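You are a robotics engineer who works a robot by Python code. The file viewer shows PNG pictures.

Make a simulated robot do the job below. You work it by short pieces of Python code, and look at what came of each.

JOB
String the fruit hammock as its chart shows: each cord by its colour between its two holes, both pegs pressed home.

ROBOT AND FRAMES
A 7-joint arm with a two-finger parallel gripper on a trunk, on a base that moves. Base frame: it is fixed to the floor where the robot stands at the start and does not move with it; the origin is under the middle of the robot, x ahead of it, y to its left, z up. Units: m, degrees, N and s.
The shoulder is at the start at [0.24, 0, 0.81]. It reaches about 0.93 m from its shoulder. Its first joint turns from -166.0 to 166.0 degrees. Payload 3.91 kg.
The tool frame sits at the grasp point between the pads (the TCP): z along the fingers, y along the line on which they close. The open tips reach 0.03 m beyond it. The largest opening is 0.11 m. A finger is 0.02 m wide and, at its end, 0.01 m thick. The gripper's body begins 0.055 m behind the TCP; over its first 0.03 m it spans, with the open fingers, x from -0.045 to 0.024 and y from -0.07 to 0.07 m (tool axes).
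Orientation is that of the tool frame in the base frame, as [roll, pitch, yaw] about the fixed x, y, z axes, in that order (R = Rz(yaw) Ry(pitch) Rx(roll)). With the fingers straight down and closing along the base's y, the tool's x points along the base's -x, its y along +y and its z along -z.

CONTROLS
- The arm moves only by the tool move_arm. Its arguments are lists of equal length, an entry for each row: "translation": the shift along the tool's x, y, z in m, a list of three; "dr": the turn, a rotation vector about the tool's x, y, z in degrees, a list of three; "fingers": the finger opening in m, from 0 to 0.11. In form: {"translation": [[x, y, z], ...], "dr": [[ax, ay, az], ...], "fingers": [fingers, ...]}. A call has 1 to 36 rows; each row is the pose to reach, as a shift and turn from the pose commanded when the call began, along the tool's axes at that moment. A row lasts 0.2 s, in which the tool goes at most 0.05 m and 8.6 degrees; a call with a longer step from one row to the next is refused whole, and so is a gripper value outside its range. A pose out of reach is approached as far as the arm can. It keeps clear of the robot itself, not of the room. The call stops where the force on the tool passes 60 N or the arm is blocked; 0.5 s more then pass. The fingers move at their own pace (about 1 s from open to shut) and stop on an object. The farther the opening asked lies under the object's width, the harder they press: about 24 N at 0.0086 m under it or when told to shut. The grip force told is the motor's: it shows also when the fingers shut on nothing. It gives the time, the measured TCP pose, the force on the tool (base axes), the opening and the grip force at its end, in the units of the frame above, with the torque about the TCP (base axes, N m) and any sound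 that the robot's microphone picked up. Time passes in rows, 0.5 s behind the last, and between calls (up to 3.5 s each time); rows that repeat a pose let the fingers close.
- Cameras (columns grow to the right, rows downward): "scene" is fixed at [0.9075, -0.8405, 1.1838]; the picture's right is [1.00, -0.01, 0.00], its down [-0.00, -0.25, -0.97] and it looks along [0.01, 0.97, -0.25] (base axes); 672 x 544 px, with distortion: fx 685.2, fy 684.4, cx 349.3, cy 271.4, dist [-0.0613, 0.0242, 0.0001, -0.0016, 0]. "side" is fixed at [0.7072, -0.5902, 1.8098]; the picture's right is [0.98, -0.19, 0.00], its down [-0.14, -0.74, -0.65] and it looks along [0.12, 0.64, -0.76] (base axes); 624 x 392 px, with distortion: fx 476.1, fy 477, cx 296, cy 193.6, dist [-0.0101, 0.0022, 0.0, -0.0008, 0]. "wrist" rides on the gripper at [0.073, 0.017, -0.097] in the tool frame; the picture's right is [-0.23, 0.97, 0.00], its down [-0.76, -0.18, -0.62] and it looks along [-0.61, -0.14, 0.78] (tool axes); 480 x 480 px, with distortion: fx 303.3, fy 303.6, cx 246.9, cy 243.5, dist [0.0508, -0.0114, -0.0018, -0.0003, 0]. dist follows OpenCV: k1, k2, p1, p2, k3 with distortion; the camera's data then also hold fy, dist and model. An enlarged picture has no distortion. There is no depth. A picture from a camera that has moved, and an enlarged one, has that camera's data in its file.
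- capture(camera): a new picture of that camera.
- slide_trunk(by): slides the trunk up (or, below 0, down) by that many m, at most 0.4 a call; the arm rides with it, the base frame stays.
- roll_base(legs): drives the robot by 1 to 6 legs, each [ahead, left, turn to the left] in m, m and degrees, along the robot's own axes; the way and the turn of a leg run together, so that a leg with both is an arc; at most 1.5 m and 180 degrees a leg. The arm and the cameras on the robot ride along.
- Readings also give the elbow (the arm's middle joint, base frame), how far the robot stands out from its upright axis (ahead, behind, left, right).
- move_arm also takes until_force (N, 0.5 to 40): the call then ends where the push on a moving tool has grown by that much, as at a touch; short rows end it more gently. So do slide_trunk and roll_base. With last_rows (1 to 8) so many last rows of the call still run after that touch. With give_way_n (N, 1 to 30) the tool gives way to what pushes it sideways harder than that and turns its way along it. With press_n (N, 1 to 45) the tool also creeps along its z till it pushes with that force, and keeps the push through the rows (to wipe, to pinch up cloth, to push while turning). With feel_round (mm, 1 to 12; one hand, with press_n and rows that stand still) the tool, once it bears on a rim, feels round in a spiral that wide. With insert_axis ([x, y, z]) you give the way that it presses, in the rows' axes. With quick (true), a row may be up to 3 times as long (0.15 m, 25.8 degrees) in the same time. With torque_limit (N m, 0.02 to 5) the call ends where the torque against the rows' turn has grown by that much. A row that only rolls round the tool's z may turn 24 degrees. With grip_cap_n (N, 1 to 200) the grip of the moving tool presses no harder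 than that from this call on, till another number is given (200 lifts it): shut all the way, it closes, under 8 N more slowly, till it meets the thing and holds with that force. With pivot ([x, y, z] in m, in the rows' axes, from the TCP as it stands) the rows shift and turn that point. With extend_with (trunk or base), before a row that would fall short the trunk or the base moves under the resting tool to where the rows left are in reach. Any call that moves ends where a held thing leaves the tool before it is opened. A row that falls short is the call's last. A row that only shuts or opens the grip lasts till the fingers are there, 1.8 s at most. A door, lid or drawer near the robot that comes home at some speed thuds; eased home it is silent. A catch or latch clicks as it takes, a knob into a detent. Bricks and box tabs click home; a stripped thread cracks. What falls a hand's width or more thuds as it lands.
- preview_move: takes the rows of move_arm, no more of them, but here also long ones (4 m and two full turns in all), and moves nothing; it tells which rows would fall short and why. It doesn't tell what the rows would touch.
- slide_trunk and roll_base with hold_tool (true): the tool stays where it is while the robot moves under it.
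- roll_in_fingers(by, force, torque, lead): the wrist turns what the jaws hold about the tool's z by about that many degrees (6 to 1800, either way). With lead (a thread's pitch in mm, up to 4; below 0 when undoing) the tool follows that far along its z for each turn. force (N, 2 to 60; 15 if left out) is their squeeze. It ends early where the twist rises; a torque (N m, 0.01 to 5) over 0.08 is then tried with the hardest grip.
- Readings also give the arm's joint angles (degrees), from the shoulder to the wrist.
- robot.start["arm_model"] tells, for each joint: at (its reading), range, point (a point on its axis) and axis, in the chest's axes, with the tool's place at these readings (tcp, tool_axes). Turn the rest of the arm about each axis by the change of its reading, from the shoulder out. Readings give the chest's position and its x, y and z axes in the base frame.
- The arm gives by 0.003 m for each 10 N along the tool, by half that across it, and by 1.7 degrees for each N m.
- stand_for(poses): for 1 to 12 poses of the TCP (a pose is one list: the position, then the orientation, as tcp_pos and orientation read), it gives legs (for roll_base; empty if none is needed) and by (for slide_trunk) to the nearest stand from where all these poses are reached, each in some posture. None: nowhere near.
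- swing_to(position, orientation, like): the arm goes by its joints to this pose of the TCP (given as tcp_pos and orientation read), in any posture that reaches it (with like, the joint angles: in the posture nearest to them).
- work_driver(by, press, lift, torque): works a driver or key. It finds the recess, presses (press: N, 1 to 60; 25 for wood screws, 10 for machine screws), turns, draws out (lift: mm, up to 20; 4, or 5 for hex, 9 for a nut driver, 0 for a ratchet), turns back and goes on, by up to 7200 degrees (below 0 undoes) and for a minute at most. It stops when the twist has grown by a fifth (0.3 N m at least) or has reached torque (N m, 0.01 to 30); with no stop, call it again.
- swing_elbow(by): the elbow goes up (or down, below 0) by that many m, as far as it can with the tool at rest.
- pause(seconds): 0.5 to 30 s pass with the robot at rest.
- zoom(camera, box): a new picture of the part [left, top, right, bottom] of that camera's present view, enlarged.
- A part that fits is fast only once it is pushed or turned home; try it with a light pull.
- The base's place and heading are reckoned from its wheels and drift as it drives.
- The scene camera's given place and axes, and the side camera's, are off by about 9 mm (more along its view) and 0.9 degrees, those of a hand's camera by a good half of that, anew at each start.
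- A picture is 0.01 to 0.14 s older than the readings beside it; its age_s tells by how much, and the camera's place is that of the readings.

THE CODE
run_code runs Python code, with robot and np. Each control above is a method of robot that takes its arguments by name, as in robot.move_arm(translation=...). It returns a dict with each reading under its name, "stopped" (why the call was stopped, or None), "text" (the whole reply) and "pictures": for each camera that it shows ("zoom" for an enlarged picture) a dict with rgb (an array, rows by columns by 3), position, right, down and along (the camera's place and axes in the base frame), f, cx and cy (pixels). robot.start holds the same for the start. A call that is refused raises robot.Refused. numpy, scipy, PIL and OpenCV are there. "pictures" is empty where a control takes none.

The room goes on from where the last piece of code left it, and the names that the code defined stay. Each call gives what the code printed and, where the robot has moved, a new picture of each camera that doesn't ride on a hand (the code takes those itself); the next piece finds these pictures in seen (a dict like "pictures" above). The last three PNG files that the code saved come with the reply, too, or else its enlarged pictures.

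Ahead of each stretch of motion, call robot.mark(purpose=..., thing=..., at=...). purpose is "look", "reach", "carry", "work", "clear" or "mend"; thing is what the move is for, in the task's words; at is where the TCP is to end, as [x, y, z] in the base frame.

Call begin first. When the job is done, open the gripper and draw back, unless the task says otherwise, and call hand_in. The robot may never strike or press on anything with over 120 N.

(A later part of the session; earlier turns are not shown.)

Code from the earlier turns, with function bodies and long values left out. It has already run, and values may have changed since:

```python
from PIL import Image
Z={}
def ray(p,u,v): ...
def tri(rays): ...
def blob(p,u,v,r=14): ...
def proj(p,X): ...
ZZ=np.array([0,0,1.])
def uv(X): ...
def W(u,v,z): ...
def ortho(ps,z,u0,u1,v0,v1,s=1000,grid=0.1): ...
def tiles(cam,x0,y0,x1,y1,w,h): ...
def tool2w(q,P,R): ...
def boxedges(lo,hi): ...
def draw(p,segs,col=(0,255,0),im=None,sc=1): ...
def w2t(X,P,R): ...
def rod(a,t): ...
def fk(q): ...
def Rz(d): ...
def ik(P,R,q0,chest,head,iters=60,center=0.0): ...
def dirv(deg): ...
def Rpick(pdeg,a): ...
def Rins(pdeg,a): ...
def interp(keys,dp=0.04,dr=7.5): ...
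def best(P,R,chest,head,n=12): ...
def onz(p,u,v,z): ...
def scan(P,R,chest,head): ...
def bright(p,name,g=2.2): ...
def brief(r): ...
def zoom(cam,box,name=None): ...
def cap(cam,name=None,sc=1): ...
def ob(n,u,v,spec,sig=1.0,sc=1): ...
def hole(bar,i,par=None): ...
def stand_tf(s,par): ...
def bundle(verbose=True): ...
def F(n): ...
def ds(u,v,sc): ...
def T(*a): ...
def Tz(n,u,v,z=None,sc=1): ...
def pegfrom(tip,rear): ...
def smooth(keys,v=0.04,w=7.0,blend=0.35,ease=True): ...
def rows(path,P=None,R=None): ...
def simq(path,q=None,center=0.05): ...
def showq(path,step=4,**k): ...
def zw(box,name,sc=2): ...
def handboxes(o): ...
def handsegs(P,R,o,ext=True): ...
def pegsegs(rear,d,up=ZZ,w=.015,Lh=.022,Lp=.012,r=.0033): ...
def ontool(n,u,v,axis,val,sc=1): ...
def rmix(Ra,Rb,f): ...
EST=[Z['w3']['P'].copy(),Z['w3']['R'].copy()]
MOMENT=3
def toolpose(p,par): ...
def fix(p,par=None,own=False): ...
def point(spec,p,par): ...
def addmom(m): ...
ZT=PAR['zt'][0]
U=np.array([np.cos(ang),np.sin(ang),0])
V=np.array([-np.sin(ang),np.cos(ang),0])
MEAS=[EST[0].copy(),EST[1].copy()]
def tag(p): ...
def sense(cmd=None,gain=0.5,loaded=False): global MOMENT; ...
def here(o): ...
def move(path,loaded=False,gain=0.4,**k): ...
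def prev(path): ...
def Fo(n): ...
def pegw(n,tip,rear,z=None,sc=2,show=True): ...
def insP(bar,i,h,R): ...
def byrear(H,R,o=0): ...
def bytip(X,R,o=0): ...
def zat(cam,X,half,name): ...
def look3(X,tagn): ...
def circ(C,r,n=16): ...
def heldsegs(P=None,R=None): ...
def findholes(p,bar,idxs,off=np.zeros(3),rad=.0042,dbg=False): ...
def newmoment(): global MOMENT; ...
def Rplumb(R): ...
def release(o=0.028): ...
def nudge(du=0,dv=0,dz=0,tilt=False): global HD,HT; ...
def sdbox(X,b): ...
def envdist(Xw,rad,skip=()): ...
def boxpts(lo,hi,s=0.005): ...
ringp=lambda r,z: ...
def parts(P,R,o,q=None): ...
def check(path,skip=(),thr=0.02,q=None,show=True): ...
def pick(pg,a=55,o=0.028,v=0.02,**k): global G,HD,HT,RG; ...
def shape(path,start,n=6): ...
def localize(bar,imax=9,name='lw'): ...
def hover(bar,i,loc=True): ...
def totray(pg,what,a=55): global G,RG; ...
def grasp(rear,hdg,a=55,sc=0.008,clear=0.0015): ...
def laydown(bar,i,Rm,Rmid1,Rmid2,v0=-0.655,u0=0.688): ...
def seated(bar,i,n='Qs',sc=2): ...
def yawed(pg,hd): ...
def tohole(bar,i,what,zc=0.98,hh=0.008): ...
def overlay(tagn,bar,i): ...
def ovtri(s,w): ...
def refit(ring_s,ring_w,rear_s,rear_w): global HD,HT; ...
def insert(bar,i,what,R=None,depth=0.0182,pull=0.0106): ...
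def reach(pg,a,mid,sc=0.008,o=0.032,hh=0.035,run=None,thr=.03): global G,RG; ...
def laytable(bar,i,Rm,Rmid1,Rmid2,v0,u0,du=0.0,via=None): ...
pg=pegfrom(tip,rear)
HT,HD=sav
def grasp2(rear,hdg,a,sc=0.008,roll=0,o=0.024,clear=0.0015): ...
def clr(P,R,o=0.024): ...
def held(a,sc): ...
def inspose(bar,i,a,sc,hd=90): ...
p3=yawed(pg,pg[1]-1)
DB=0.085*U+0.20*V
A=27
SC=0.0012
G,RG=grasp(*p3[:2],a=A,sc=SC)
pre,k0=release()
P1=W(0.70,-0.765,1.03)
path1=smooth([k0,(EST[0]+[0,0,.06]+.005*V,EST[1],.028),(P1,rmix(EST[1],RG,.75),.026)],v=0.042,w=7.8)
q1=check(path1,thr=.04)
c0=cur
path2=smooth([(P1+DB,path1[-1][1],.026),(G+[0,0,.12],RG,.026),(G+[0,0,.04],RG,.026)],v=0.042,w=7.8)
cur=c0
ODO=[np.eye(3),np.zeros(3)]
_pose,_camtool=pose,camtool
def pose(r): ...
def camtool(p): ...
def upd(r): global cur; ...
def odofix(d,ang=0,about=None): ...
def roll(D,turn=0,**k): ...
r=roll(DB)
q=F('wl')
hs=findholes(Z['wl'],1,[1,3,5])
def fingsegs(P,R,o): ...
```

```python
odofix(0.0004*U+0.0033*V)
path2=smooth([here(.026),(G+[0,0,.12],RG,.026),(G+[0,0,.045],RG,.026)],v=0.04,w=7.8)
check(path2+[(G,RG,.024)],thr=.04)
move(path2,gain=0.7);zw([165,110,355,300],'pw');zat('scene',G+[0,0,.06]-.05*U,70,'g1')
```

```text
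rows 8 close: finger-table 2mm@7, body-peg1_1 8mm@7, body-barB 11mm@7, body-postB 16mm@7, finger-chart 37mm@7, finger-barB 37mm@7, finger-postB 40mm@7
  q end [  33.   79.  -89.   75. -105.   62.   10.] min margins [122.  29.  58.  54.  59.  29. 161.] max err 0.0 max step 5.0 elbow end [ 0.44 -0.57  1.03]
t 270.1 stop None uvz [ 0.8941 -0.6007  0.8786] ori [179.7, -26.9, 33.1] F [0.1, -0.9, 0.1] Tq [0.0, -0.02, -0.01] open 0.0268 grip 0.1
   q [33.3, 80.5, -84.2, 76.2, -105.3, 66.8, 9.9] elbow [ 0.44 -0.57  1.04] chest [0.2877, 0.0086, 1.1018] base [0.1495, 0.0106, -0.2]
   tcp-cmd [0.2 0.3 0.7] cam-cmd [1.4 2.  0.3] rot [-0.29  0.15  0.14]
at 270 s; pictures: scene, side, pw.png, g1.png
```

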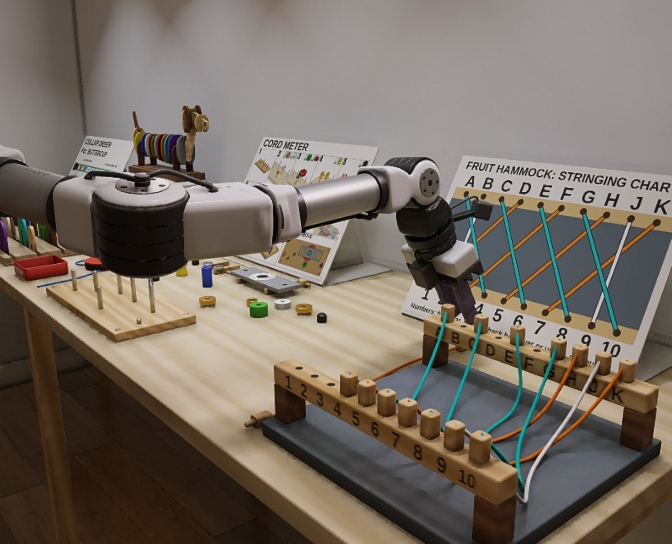

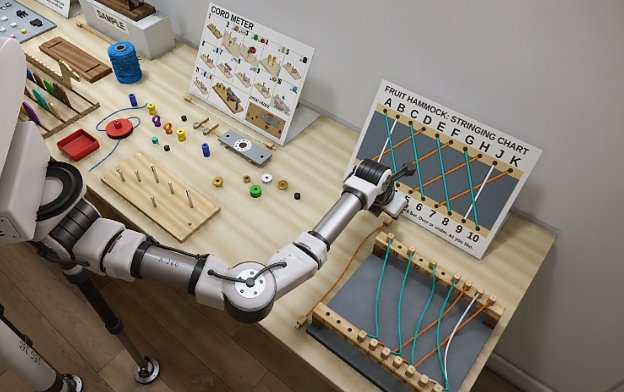

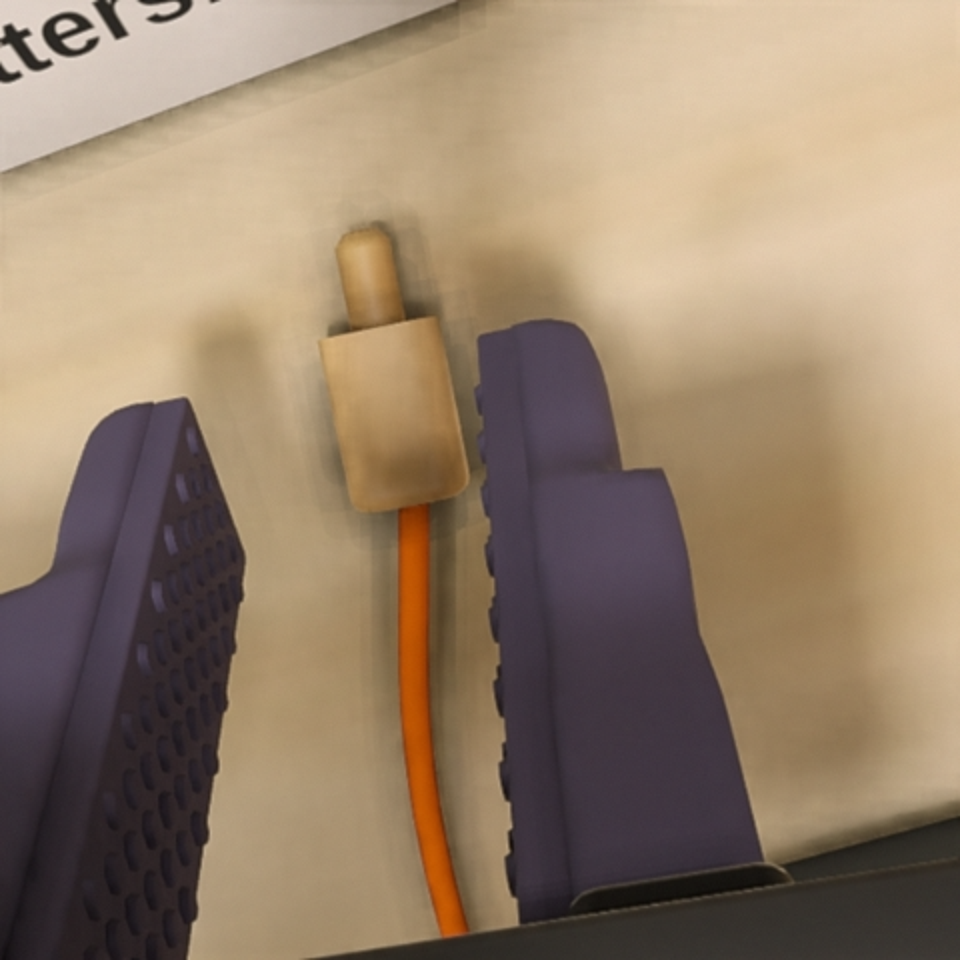

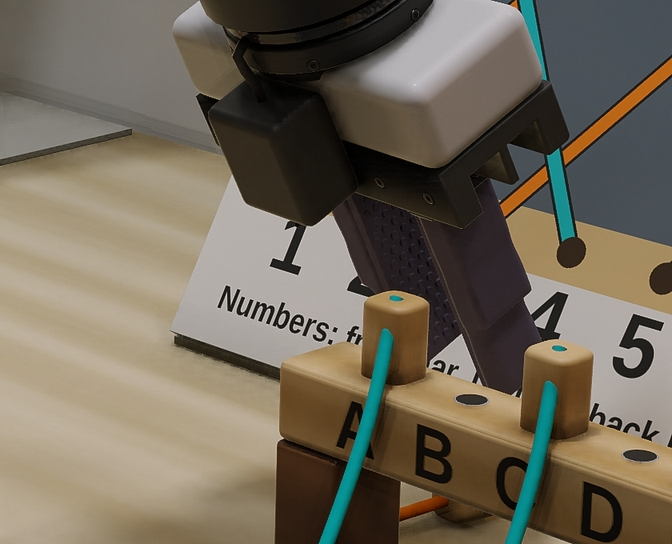

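```python
pgn=pegw('pw',(362,230),(412,508))
im=draw(Fo('pw'),pegsegs(pgn[0],dirv(pgn[1]),r=.0035),sc=2);Image.fromarray(im).save('pw2.png')
G,RG=grasp(*pgn[:2],a=A,sc=SC)
check(smooth([here(.026),(G+[0,0,.018],RG,.026),(G,RG,.026)],v=.012),thr=.04)
```

```text
peg [ 0.8982 -0.5999  0.8076] [-8.1351  0.0349]
rows 5 close: finger-table 2mm@4, body-peg1_1 11mm@4, body-barB 11mm@4, body-postB 19mm@4, finger-chart 35mm@4, finger-barB 37mm@3
  q end [  33.   79.  -88.   75. -107.   62.   12.] min margins [131.  44.  59.  71.  57.  49. 160.] max err 0.0 max step 1.0 elbow end [ 0.44 -0.56  1.03]
at 270 s; pictures: pw2.png
```

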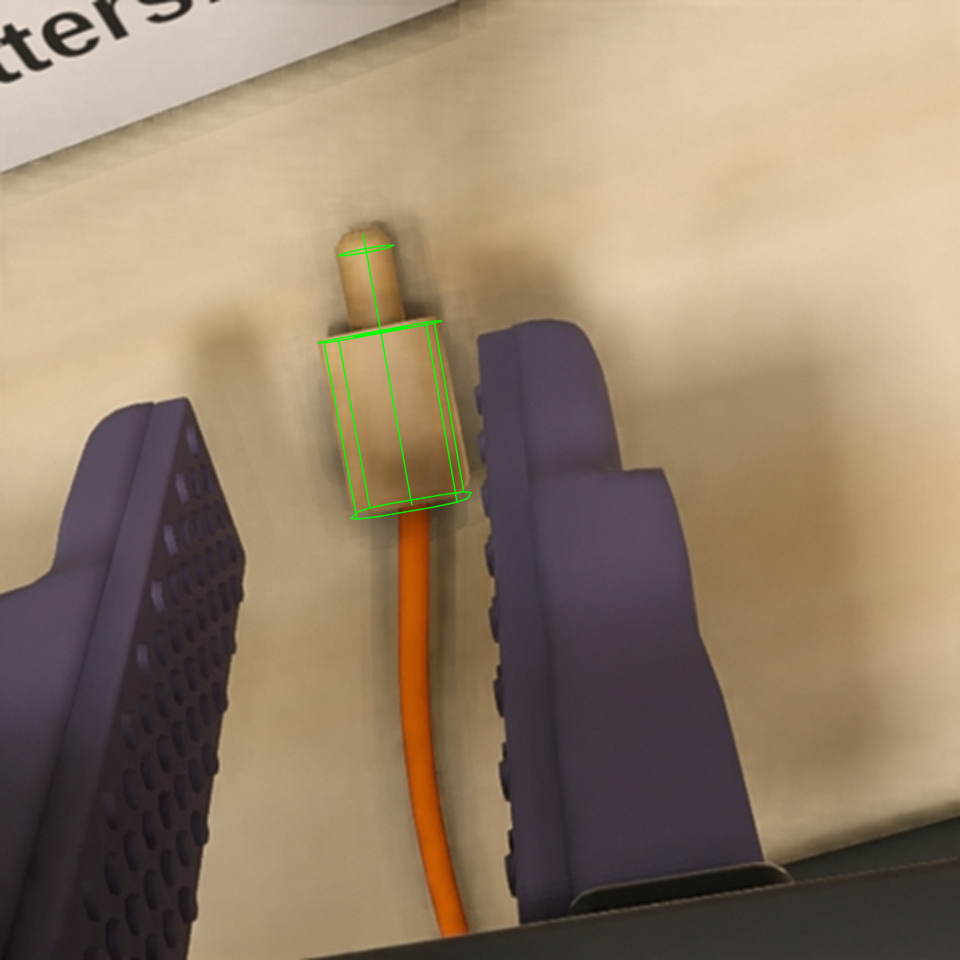

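```python
pick(pgn,A,o=0.024,v=0.014,sc=0.0006);RI=Rins(90,A)
zoom('side',[280,190,420,340],'s')
```

```text
t 272.2 stop None uvz [ 0.8939 -0.5983  0.8329] ori [179.9, -27.1, 31.8] F [-0.1, -0.1, 0.8] Tq [0.01, -0.02, -0.02] open 0.0139 grip 24.1
   q [33.3, 77.1, -86.7, 75.4, -108.3, 63.2, 11.2] elbow [ 0.44 -0.57  1.02] chest [0.2877, 0.0086, 1.1019] base [0.1495, 0.0106, -0.2]
   >> mean force: [-0.15, 0.07, 0.1]
   tcp-cmd [-0.2  1.1  0. ] cam-cmd [-0.7 -1.  -0.4] rot [-0.08 -0.14  0.16]
HT [0.0229 0.0003 0.04  ]
at 272 s; pictures: scene, side, hw.png, s.png
```

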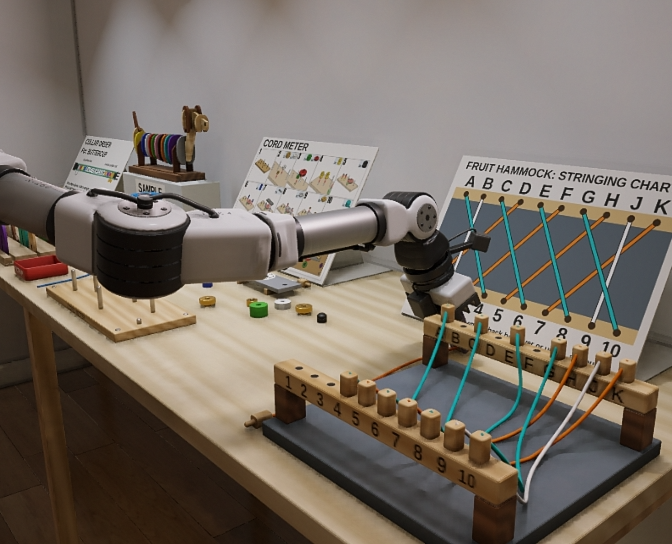

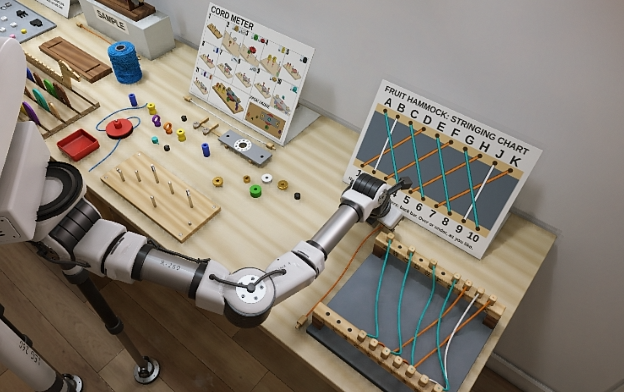

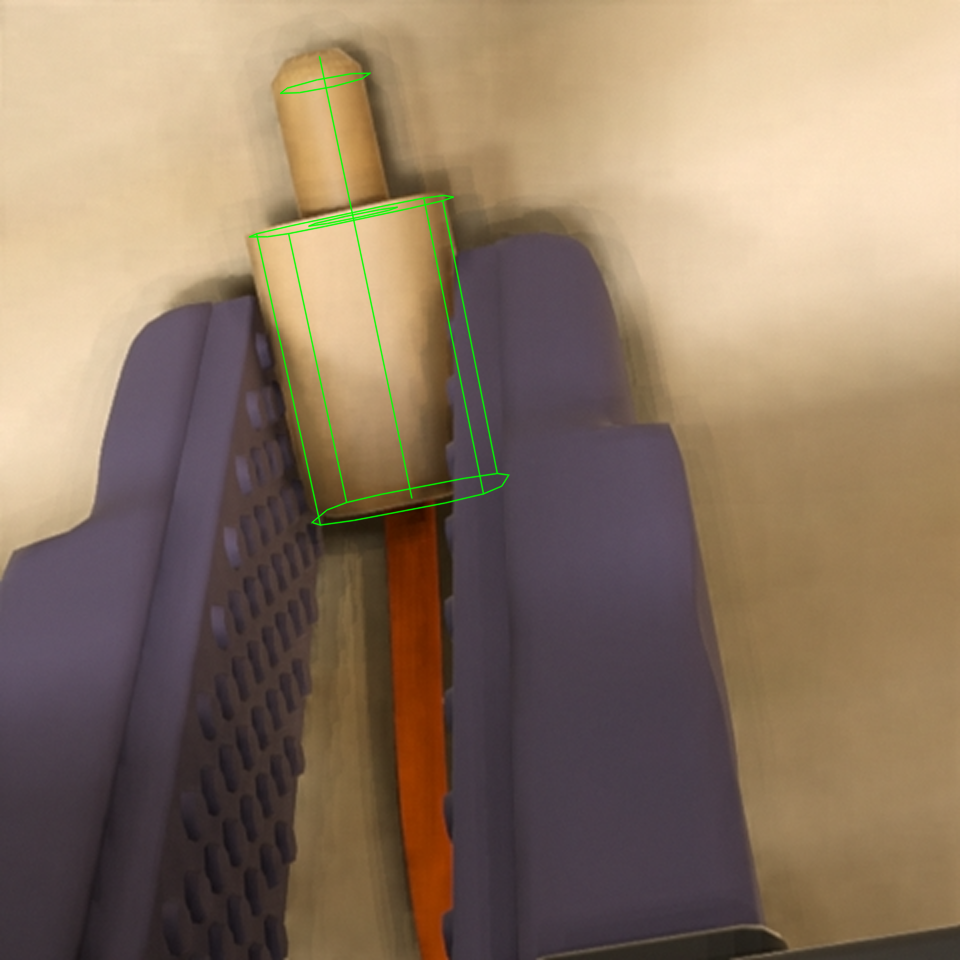

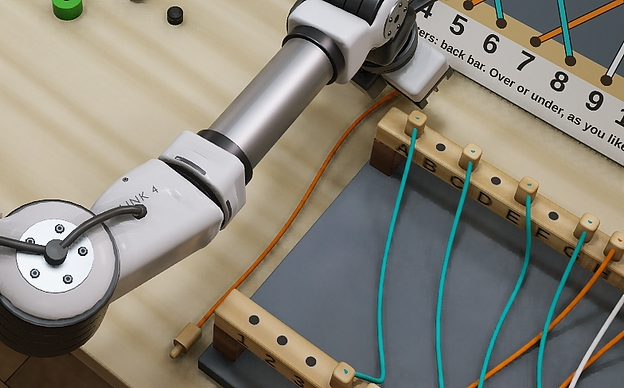

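```python
HT=HT+0.0002*HD
r0=EST[0]+EST[1]@(HT-0.034*HD);print(uv(r0))
Rm=Rpick(25,42)
k=[here(0),byrear(r0+[0,0,.05]+.004*V,EST[1]),byrear(W(.85,-.575,.98),Rpick(-3,30)),byrear(W(.72,-.55,1.105),Rpick(8,36)),byrear(W(.685,-.47,1.17),Rpick(20,41)),byrear(W(.70,-.415,1.187),Rm)]
pl=shape(smooth(k,v=0.04,w=7,ease=False),here(0));ql=check(pl,thr=.04);prev(pl)
E0=[EST[0].copy(),EST[1].copy()];EST[:]=[pl[-1][0],pl[-1][1]]
kk=laytable(0,2,Rm,Rpick(45,22),Rpick(70,-12),-0.415,0.70,du=0.0,via=W(.635,-.70,.99))
pp=smooth(kk,v=0.035,w=7.8);check(pp,thr=.04,q=ql)
EST[:]=E0
```

```text
[ 0.8987047  -0.60031268  0.8075423 ]
rows 19 close: finger-table 8mm@0, body-peg1_1 12mm@0, body-barB 13mm@0, body-postB 21mm@0, finger-chart 39mm@0, finger-barB 39mm@0
  q end [ 58.  97. -51. 116. -66.  79.   3.] min margins [103.  27.  60.  31.  56.  35. 159.] max err 0.0 max step 4.0 elbow end [ 0.29 -0.59  1.17]
19 every row is in reach
rows 20 close: finger-peg0_4 22mm@19, finger-barF 24mm@19
  q end [  64.  107. -112.  127. -146.   94.  -56.] min margins [ 99.  12.  35.  19.  18.  12. 102.] max err 0.0 max step 11.0 elbow end [ 0.26 -0.58  1.19]
at 272 s; pictures: scene, side
```

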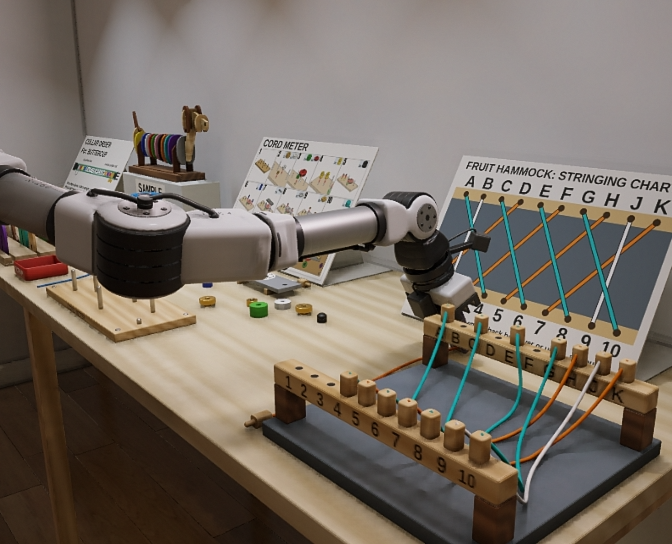

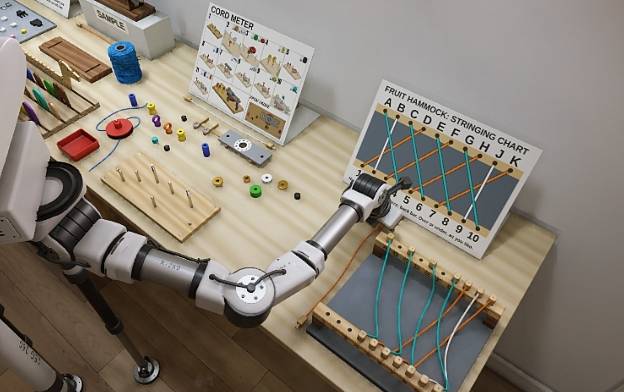

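```python
robot.mark(purpose='carry',thing='orange cord 3-F, peg to hole 3',at=bytip(hole(0,2)-[0,0,.012],RI)[0].round(3).tolist())
move(pl)
zat('scene',W(.70,-.415,.87),110,'s')
```

```text
t 276.5 stop None uvz [ 0.6901 -0.4209  1.2115] ori [-179.5, -41.7, 64.5] F [-0.5, 0.2, -0.3] Tq [-0.01, -0.02, -0.05] open 0.0139 grip 24.2
   q [54.6, 92.8, -48.4, 116.3, -69.3, 83.3, 5.0] elbow [ 0.3  -0.6   1.15] chest [0.2883, 0.0079, 1.105] base [0.1495, 0.0106, -0.2]
   tcp-cmd [ 0.4 -1.5  1.3] cam-cmd [-0.2 -0.3  0.5] rot [0.23 0.33 0.03]
at 277 s; pictures: scene, side, s.png
```

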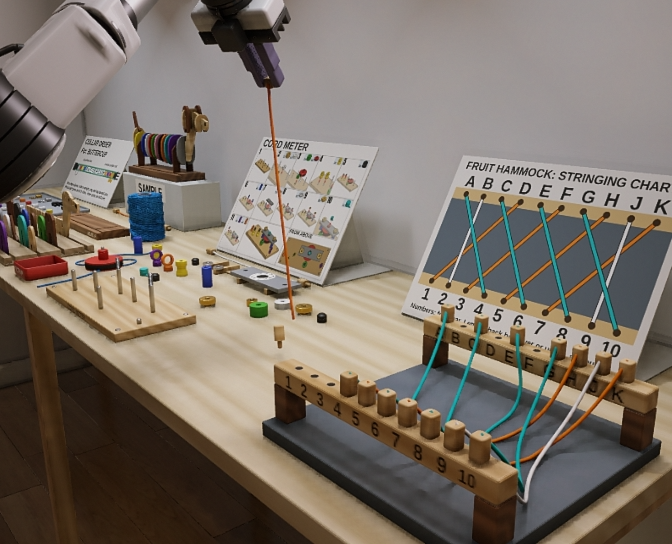

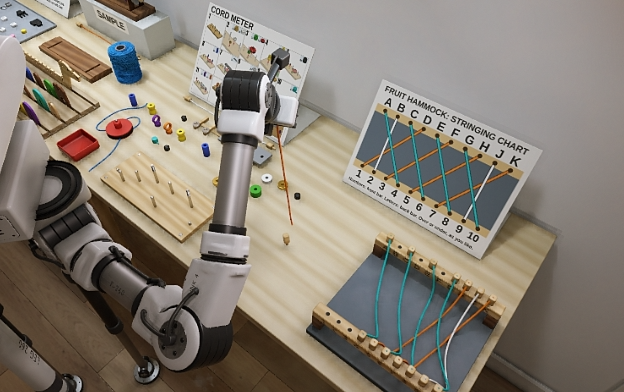

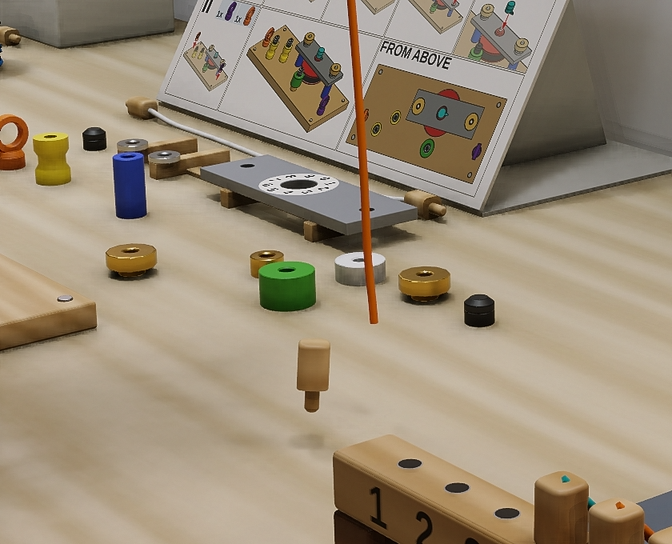

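```python
zat('scene',W(.70,-.415,.87),110,'s');zw([175,140,325,290],'hw');Image.fromarray(draw(Fo('hw'),heldsegs(),sc=2)).save('hw.png')
```

```text
at 280 s; pictures: s.png, hw.png
```

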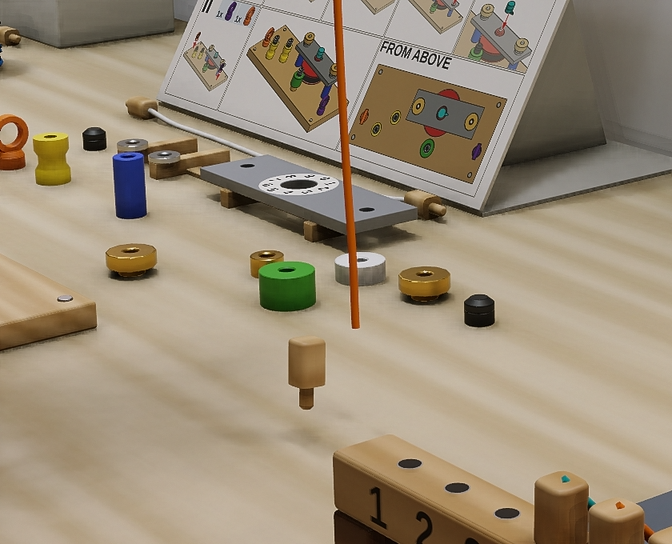

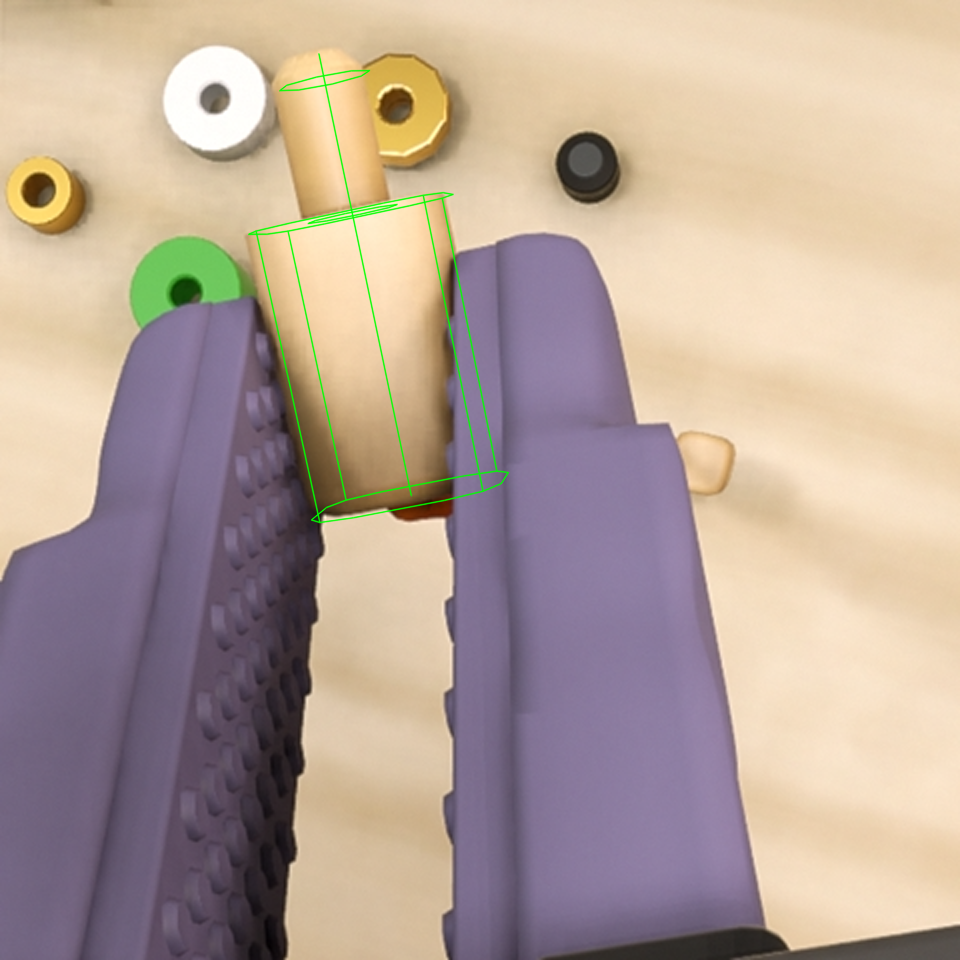

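```python
zat('scene',W(.70,-.415,1.18),60,'s1');zat('scene',W(.70,-.415,.85),45,'s2');zat('side',W(.70,-.415,.87),45,'s3')
```

```text
at 285 s; pictures: s1.png, s2.png, s3.png
```

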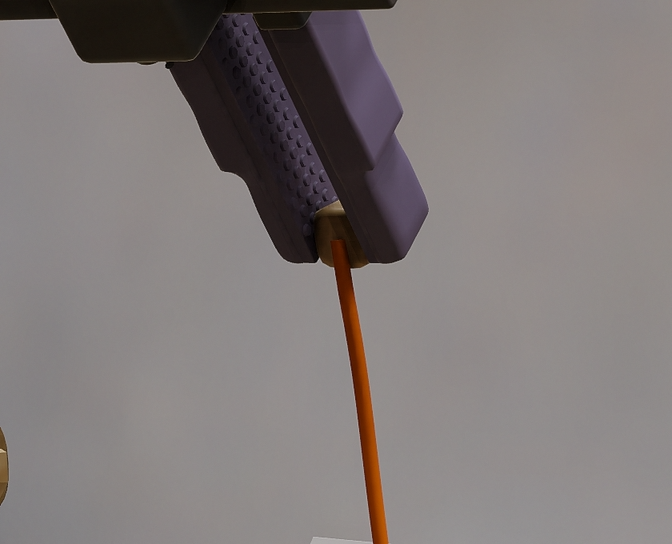

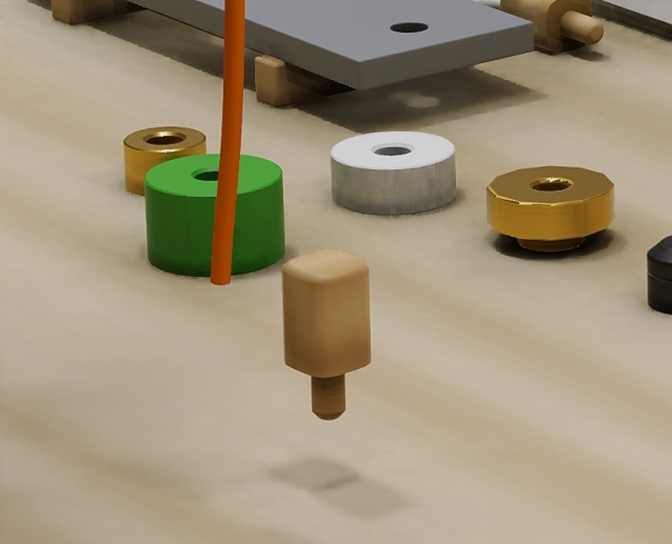

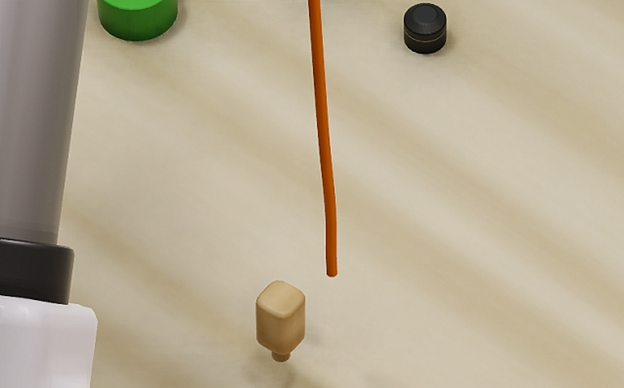

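```python
kk=laytable(0,2,Rm,Rpick(45,22),Rpick(70,-12),-0.415,0.70,du=0.0,via=W(.635,-.70,.99))
pp=smooth(kk,v=0.035,w=7.8);check(pp,thr=.04)
move(pp);hover(0,2)
zoom('side',[250,200,390,340],'s')
```

```text
rows 20 close: finger-peg0_4 22mm@19, finger-barF 24mm@19
  q end [  63.  107. -113.  127. -146.   94.  -56.] min margins [100.  13.  34.  19.  18.  12. 102.] max err 0.0 max step 11.0 elbow end [ 0.26 -0.59  1.19]
t 293.0 stop None uvz [ 0.5663 -0.6884  0.9331] ori [179.9, 63.0, 129.5] F [0.5, -0.4, 0.5] Tq [-0.03, -0.05, -0.01] open 0.0139 grip 24.4
   q [62.8, 108.2, -113.7, 127.3, -145.3, 93.0, -54.5] elbow [ 0.26 -0.59  1.2 ] chest [0.2891, 0.0074, 1.1029] base [0.1495, 0.0106, -0.2]
   tcp-cmd [0.1 0.7 0.9] cam-cmd [-0.3  0.7 -0.6] rot [ 0.06 -0.04 -0.16]
   holes [0, 1, 2] shift mm [ 0.04 -0.82  0.7 ] res [ 0.5 -0.1 -0.4  0.1 -0.3  0.1  0.4 -0.4  0.5]
tip-hole mm [-0.   -0.51  8.74] axis [ 0.  0. -1.]
at 293 s; pictures: scene, side, Qd.png, ov.png, s.png
```

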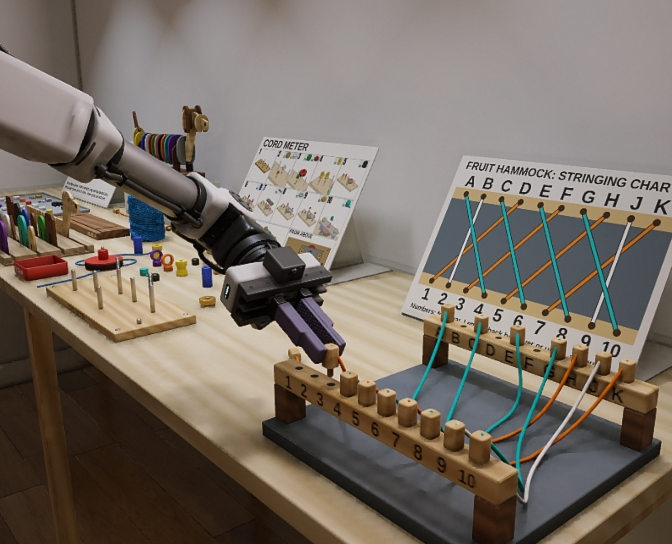

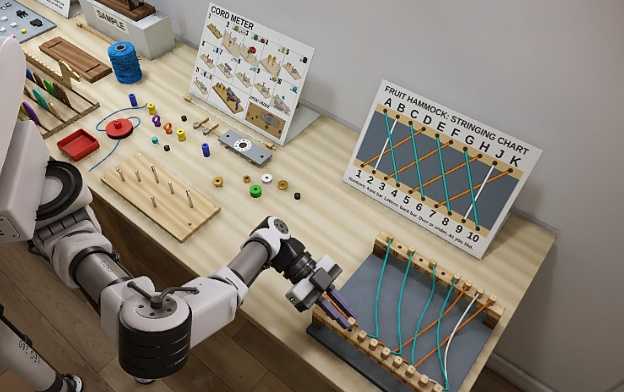

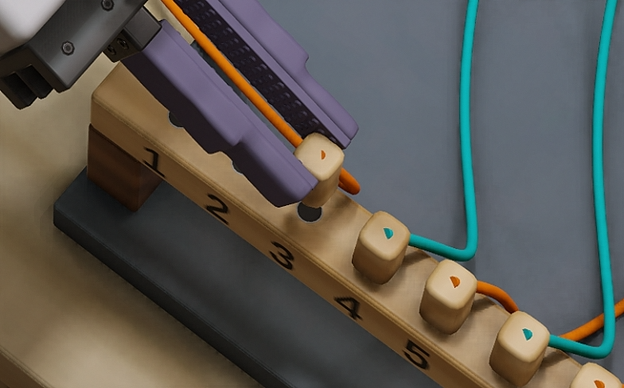

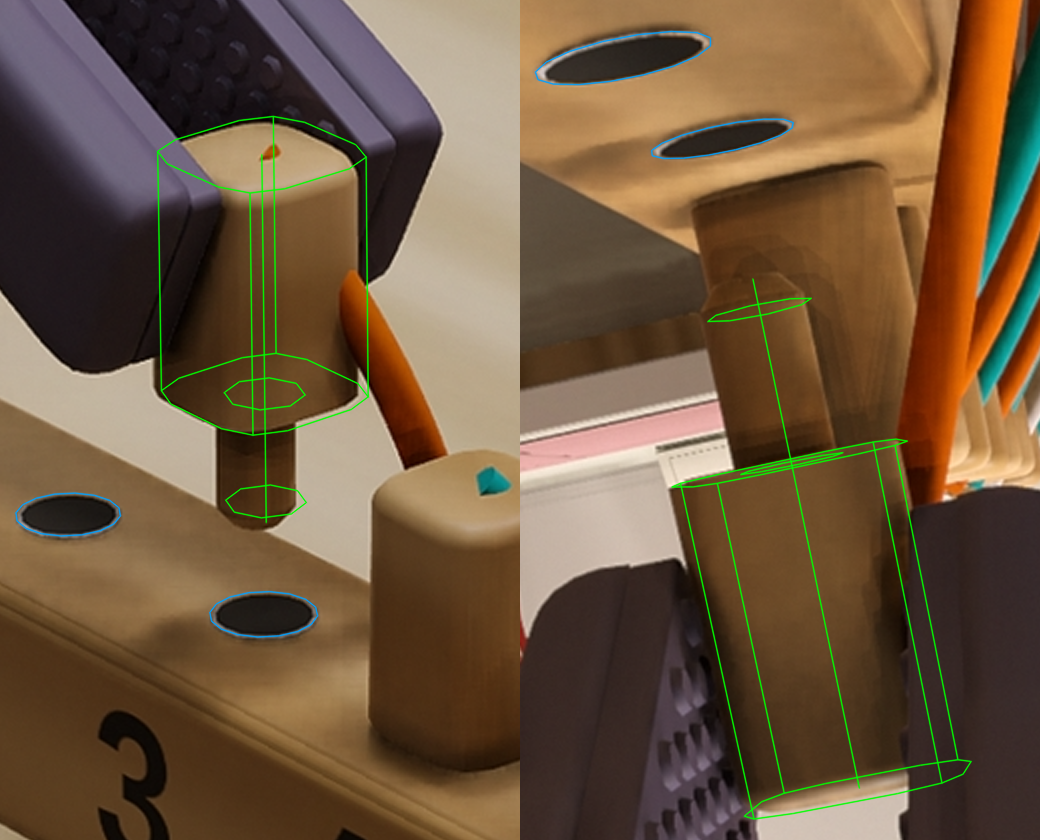

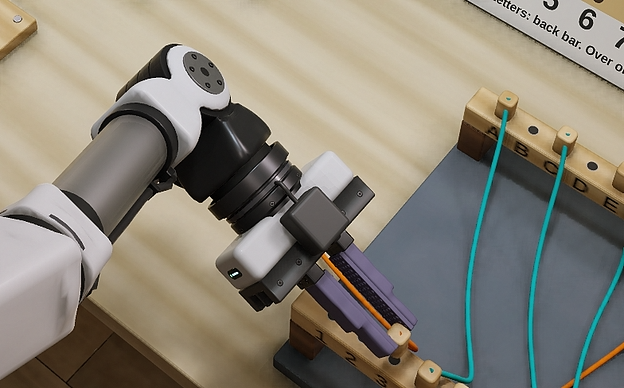

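```python
nudge(0,1.15,-0.3)
r=insert(0,2,'orange cord 3-F, peg into 3')
zoom('scene',[265,325,335,385],'s')
```

```text
rows 1 close: finger-barF 3mm@0, finger-peg0_4 13mm@0
  q end [  62.  106. -116.  126. -148.   93.  -53.] min margins [102.  18.  31.  21.  16.  22. 119.] max err 0.0 max step 0 elbow end [ 0.27 -0.59  1.19]
t 295.5 stop None uvz [ 0.5657 -0.6897  0.9114] ori [179.9, 62.8, 129.4] F [0.2, 0.5, -2.6] Tq [0.06, 0.03, -0.03] open 0.0139 grip 23.9
   q [62.0, 106.4, -115.6, 126.5, -147.2, 93.1, -53.6] elbow [ 0.26 -0.59  1.19] chest [0.2881, 0.0083, 1.1002] base [0.1495, 0.0106, -0.2]
    heard snap
   >> mean force: [0.32, -0.54, -2.66] | heard: snap
   tcp-cmd [-0.5  0.6 -2.5] cam-cmd [ 0.8  0.5 -2.9] rot [ 0.23 -0.08 -0.25]
tip-hole mm [  0.08   0.72 -13.39] F [-0.1 -0.6 -2.7]
at 296 s; pictures: scene, side, Qs.png, s.png
```

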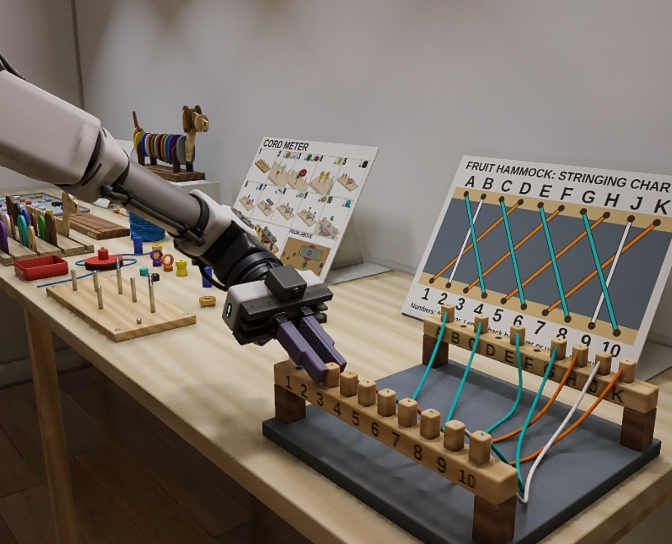

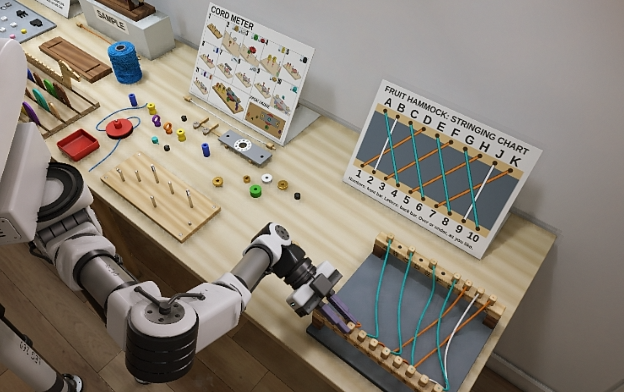

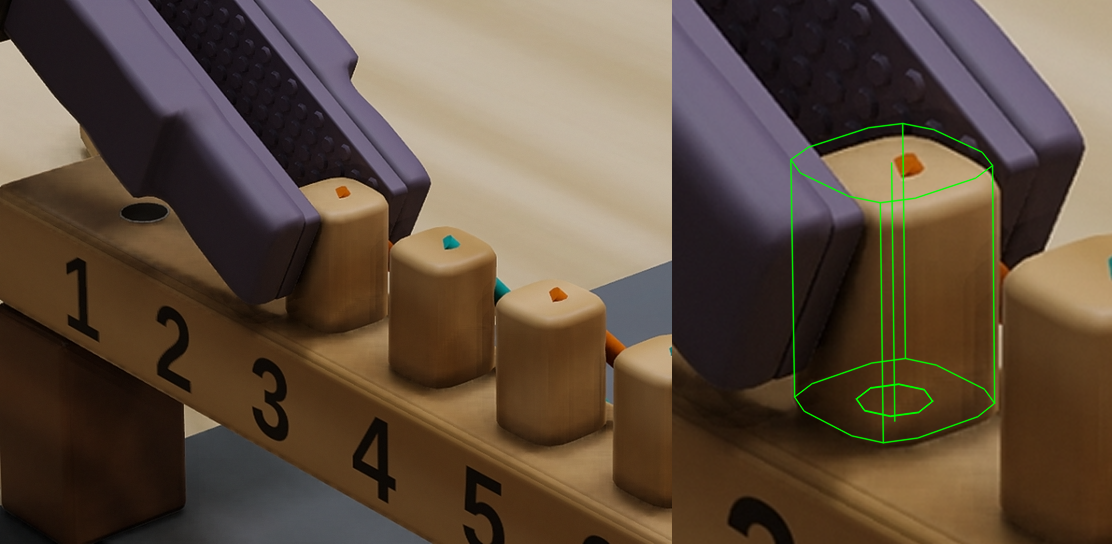

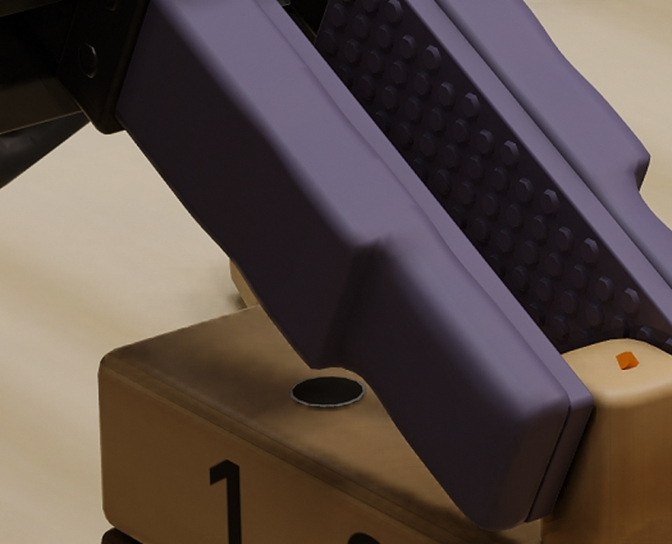

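```python
ps=zoom('scene',[265,325,335,385]);ps=fix(ps)
print(uv(onz(ps,240,285,ZT)), uv(onz(ps,285,275,ZT)))
pe=(W(.685,-.475,ZT),88)
G,RG=grasp(*pe,a=55);pre,k0=release(.026)
path=smooth([k0,(EST[0]+[0,0,.06]+.01*V,EST[1],.028),(W(.63,-.60,1.03),Rpick(80,-5),.032),(G+[0,0,.13],RG,.032),(G+[0,0,.09],RG,.032)],v=0.042,w=7.8)
check(path+smooth([path[-1],(G,RG,.028)]),thr=.04);prev(pre+path)
```

```text
[ 0.68718254 -0.46689574  0.80758581] [ 0.69507712 -0.46815854  0.80758581]
rows 23 close: finger-table 2mm@22, finger-peg0_3 7mm@0, finger-peg0_4 26mm@0, finger-barF 26mm@0, body-table 27mm@22, wrist-barF 35mm@22, fore-barF 40mm@22
  q end [ 52.  75. -97.  84. -50.  88. -98.] min margins [98. 14. 34. 18. 19. 20. 74.] max err 0.0 max step 9.0 elbow end [ 0.33 -0.59  1.  ]
22 every row is in reach
at 296 s; pictures: scene, side, 511_zoom.png
```

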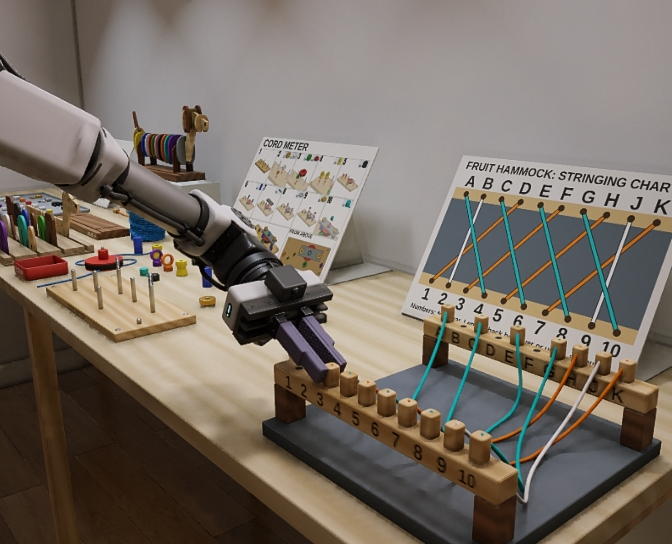

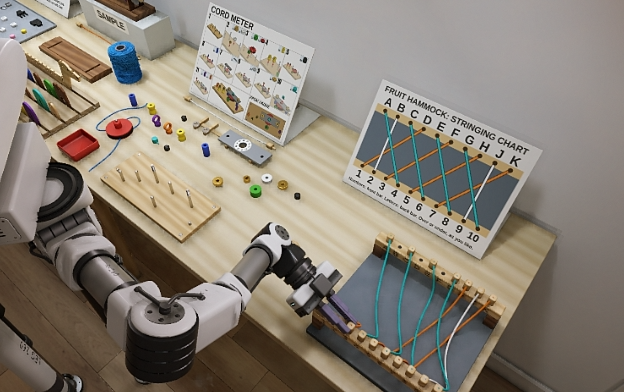

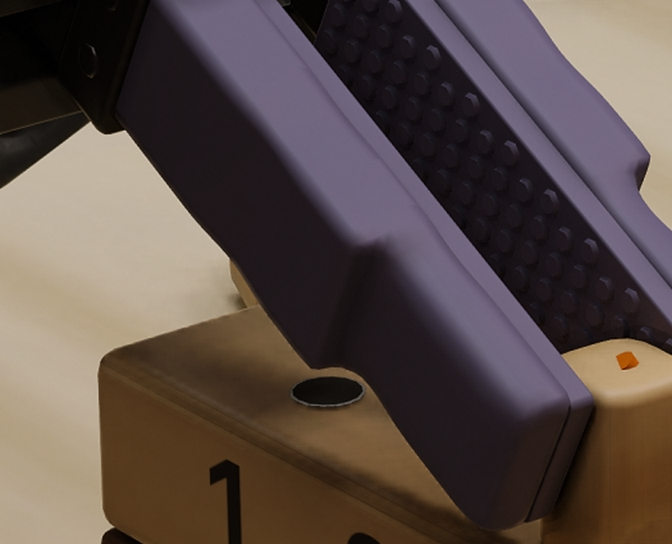

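```python
robot.mark(purpose='reach',thing='orange cord 3-F, free peg',at=G.round(3).tolist())
move(pre+path,gain=0.7);zw([140,90,380,330],'pw');zoom('side',[260,200,370,340],'s')
```

```text
t 300.8 stop None uvz [ 0.6843 -0.4848  0.9162] ori [179.8, -55.1, 127.5] F [0.2, -0.4, 0.7] Tq [-0.03, 0.0, -0.02] open 0.0318 grip 0.0
   q [52.4, 71.0, -80.3, 89.3, -53.6, 98.1, -84.8] elbow [ 0.32 -0.59  0.99] chest [0.2883, 0.0089, 1.1007] base [0.1495, 0.0106, -0.2]
   tcp-cmd [-0.3  1.  -0.8] cam-cmd [ 0.4  0.8 -0.4] rot [ 0.1  -0.08 -0.33]
at 301 s; pictures: scene, side, pw.png, s.png
```

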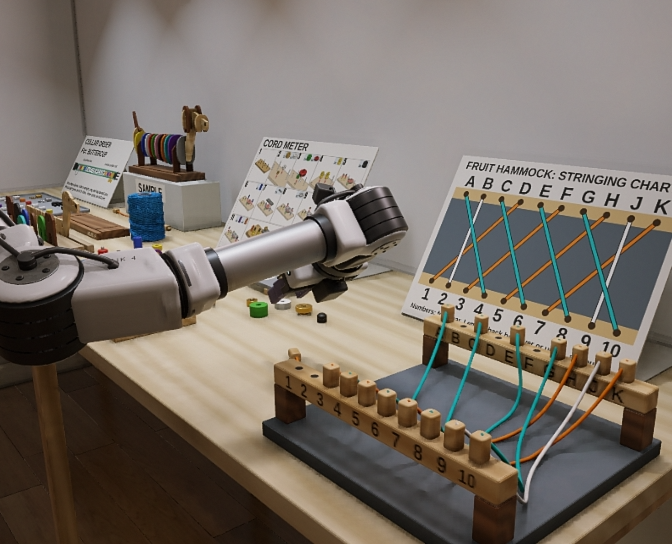

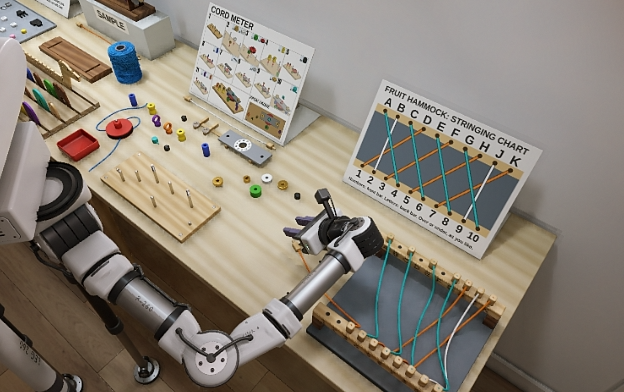

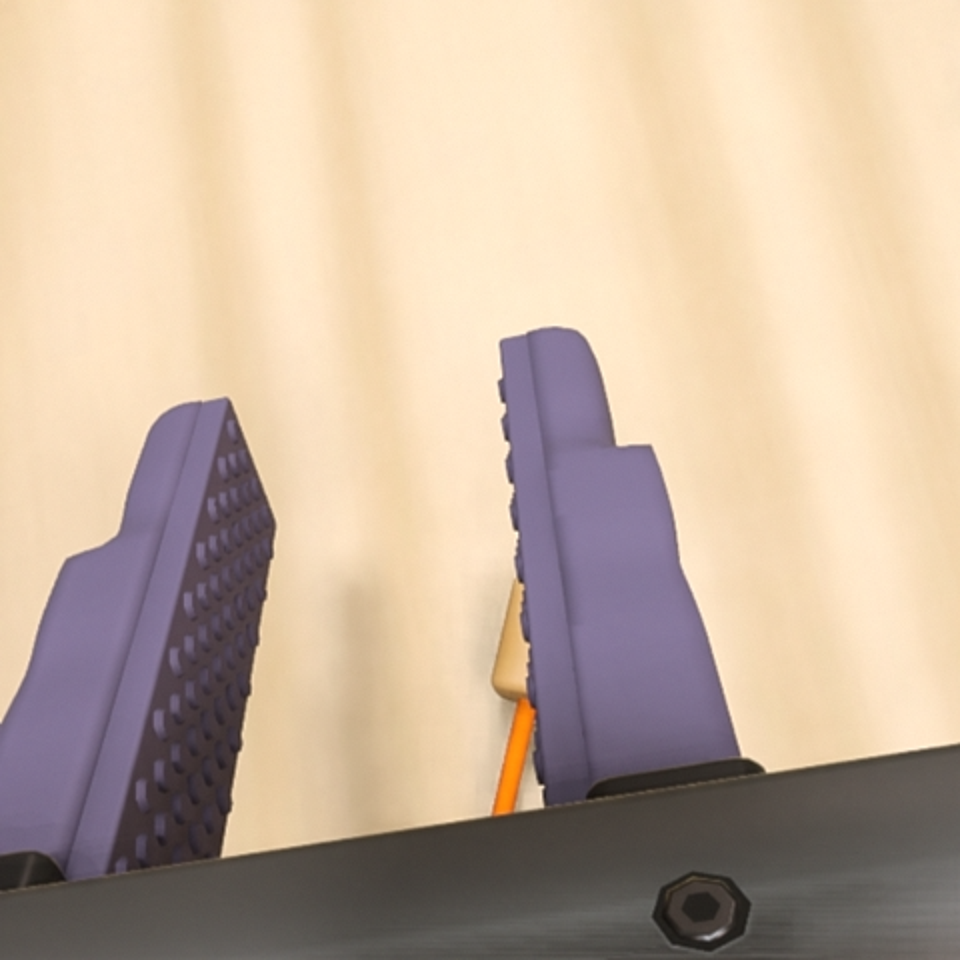

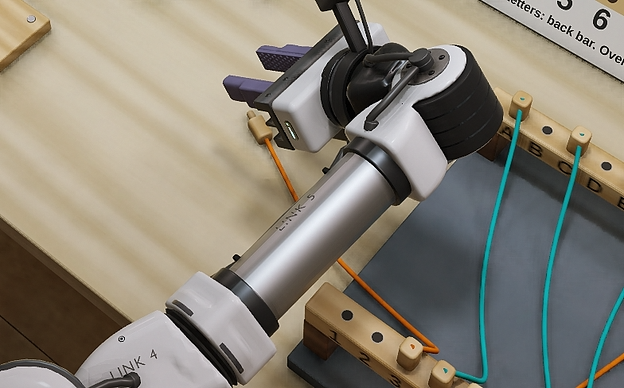

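```python
zoom('side',[283,232,315,258],'s')
```

```text
at 301 s; pictures: s.png
```

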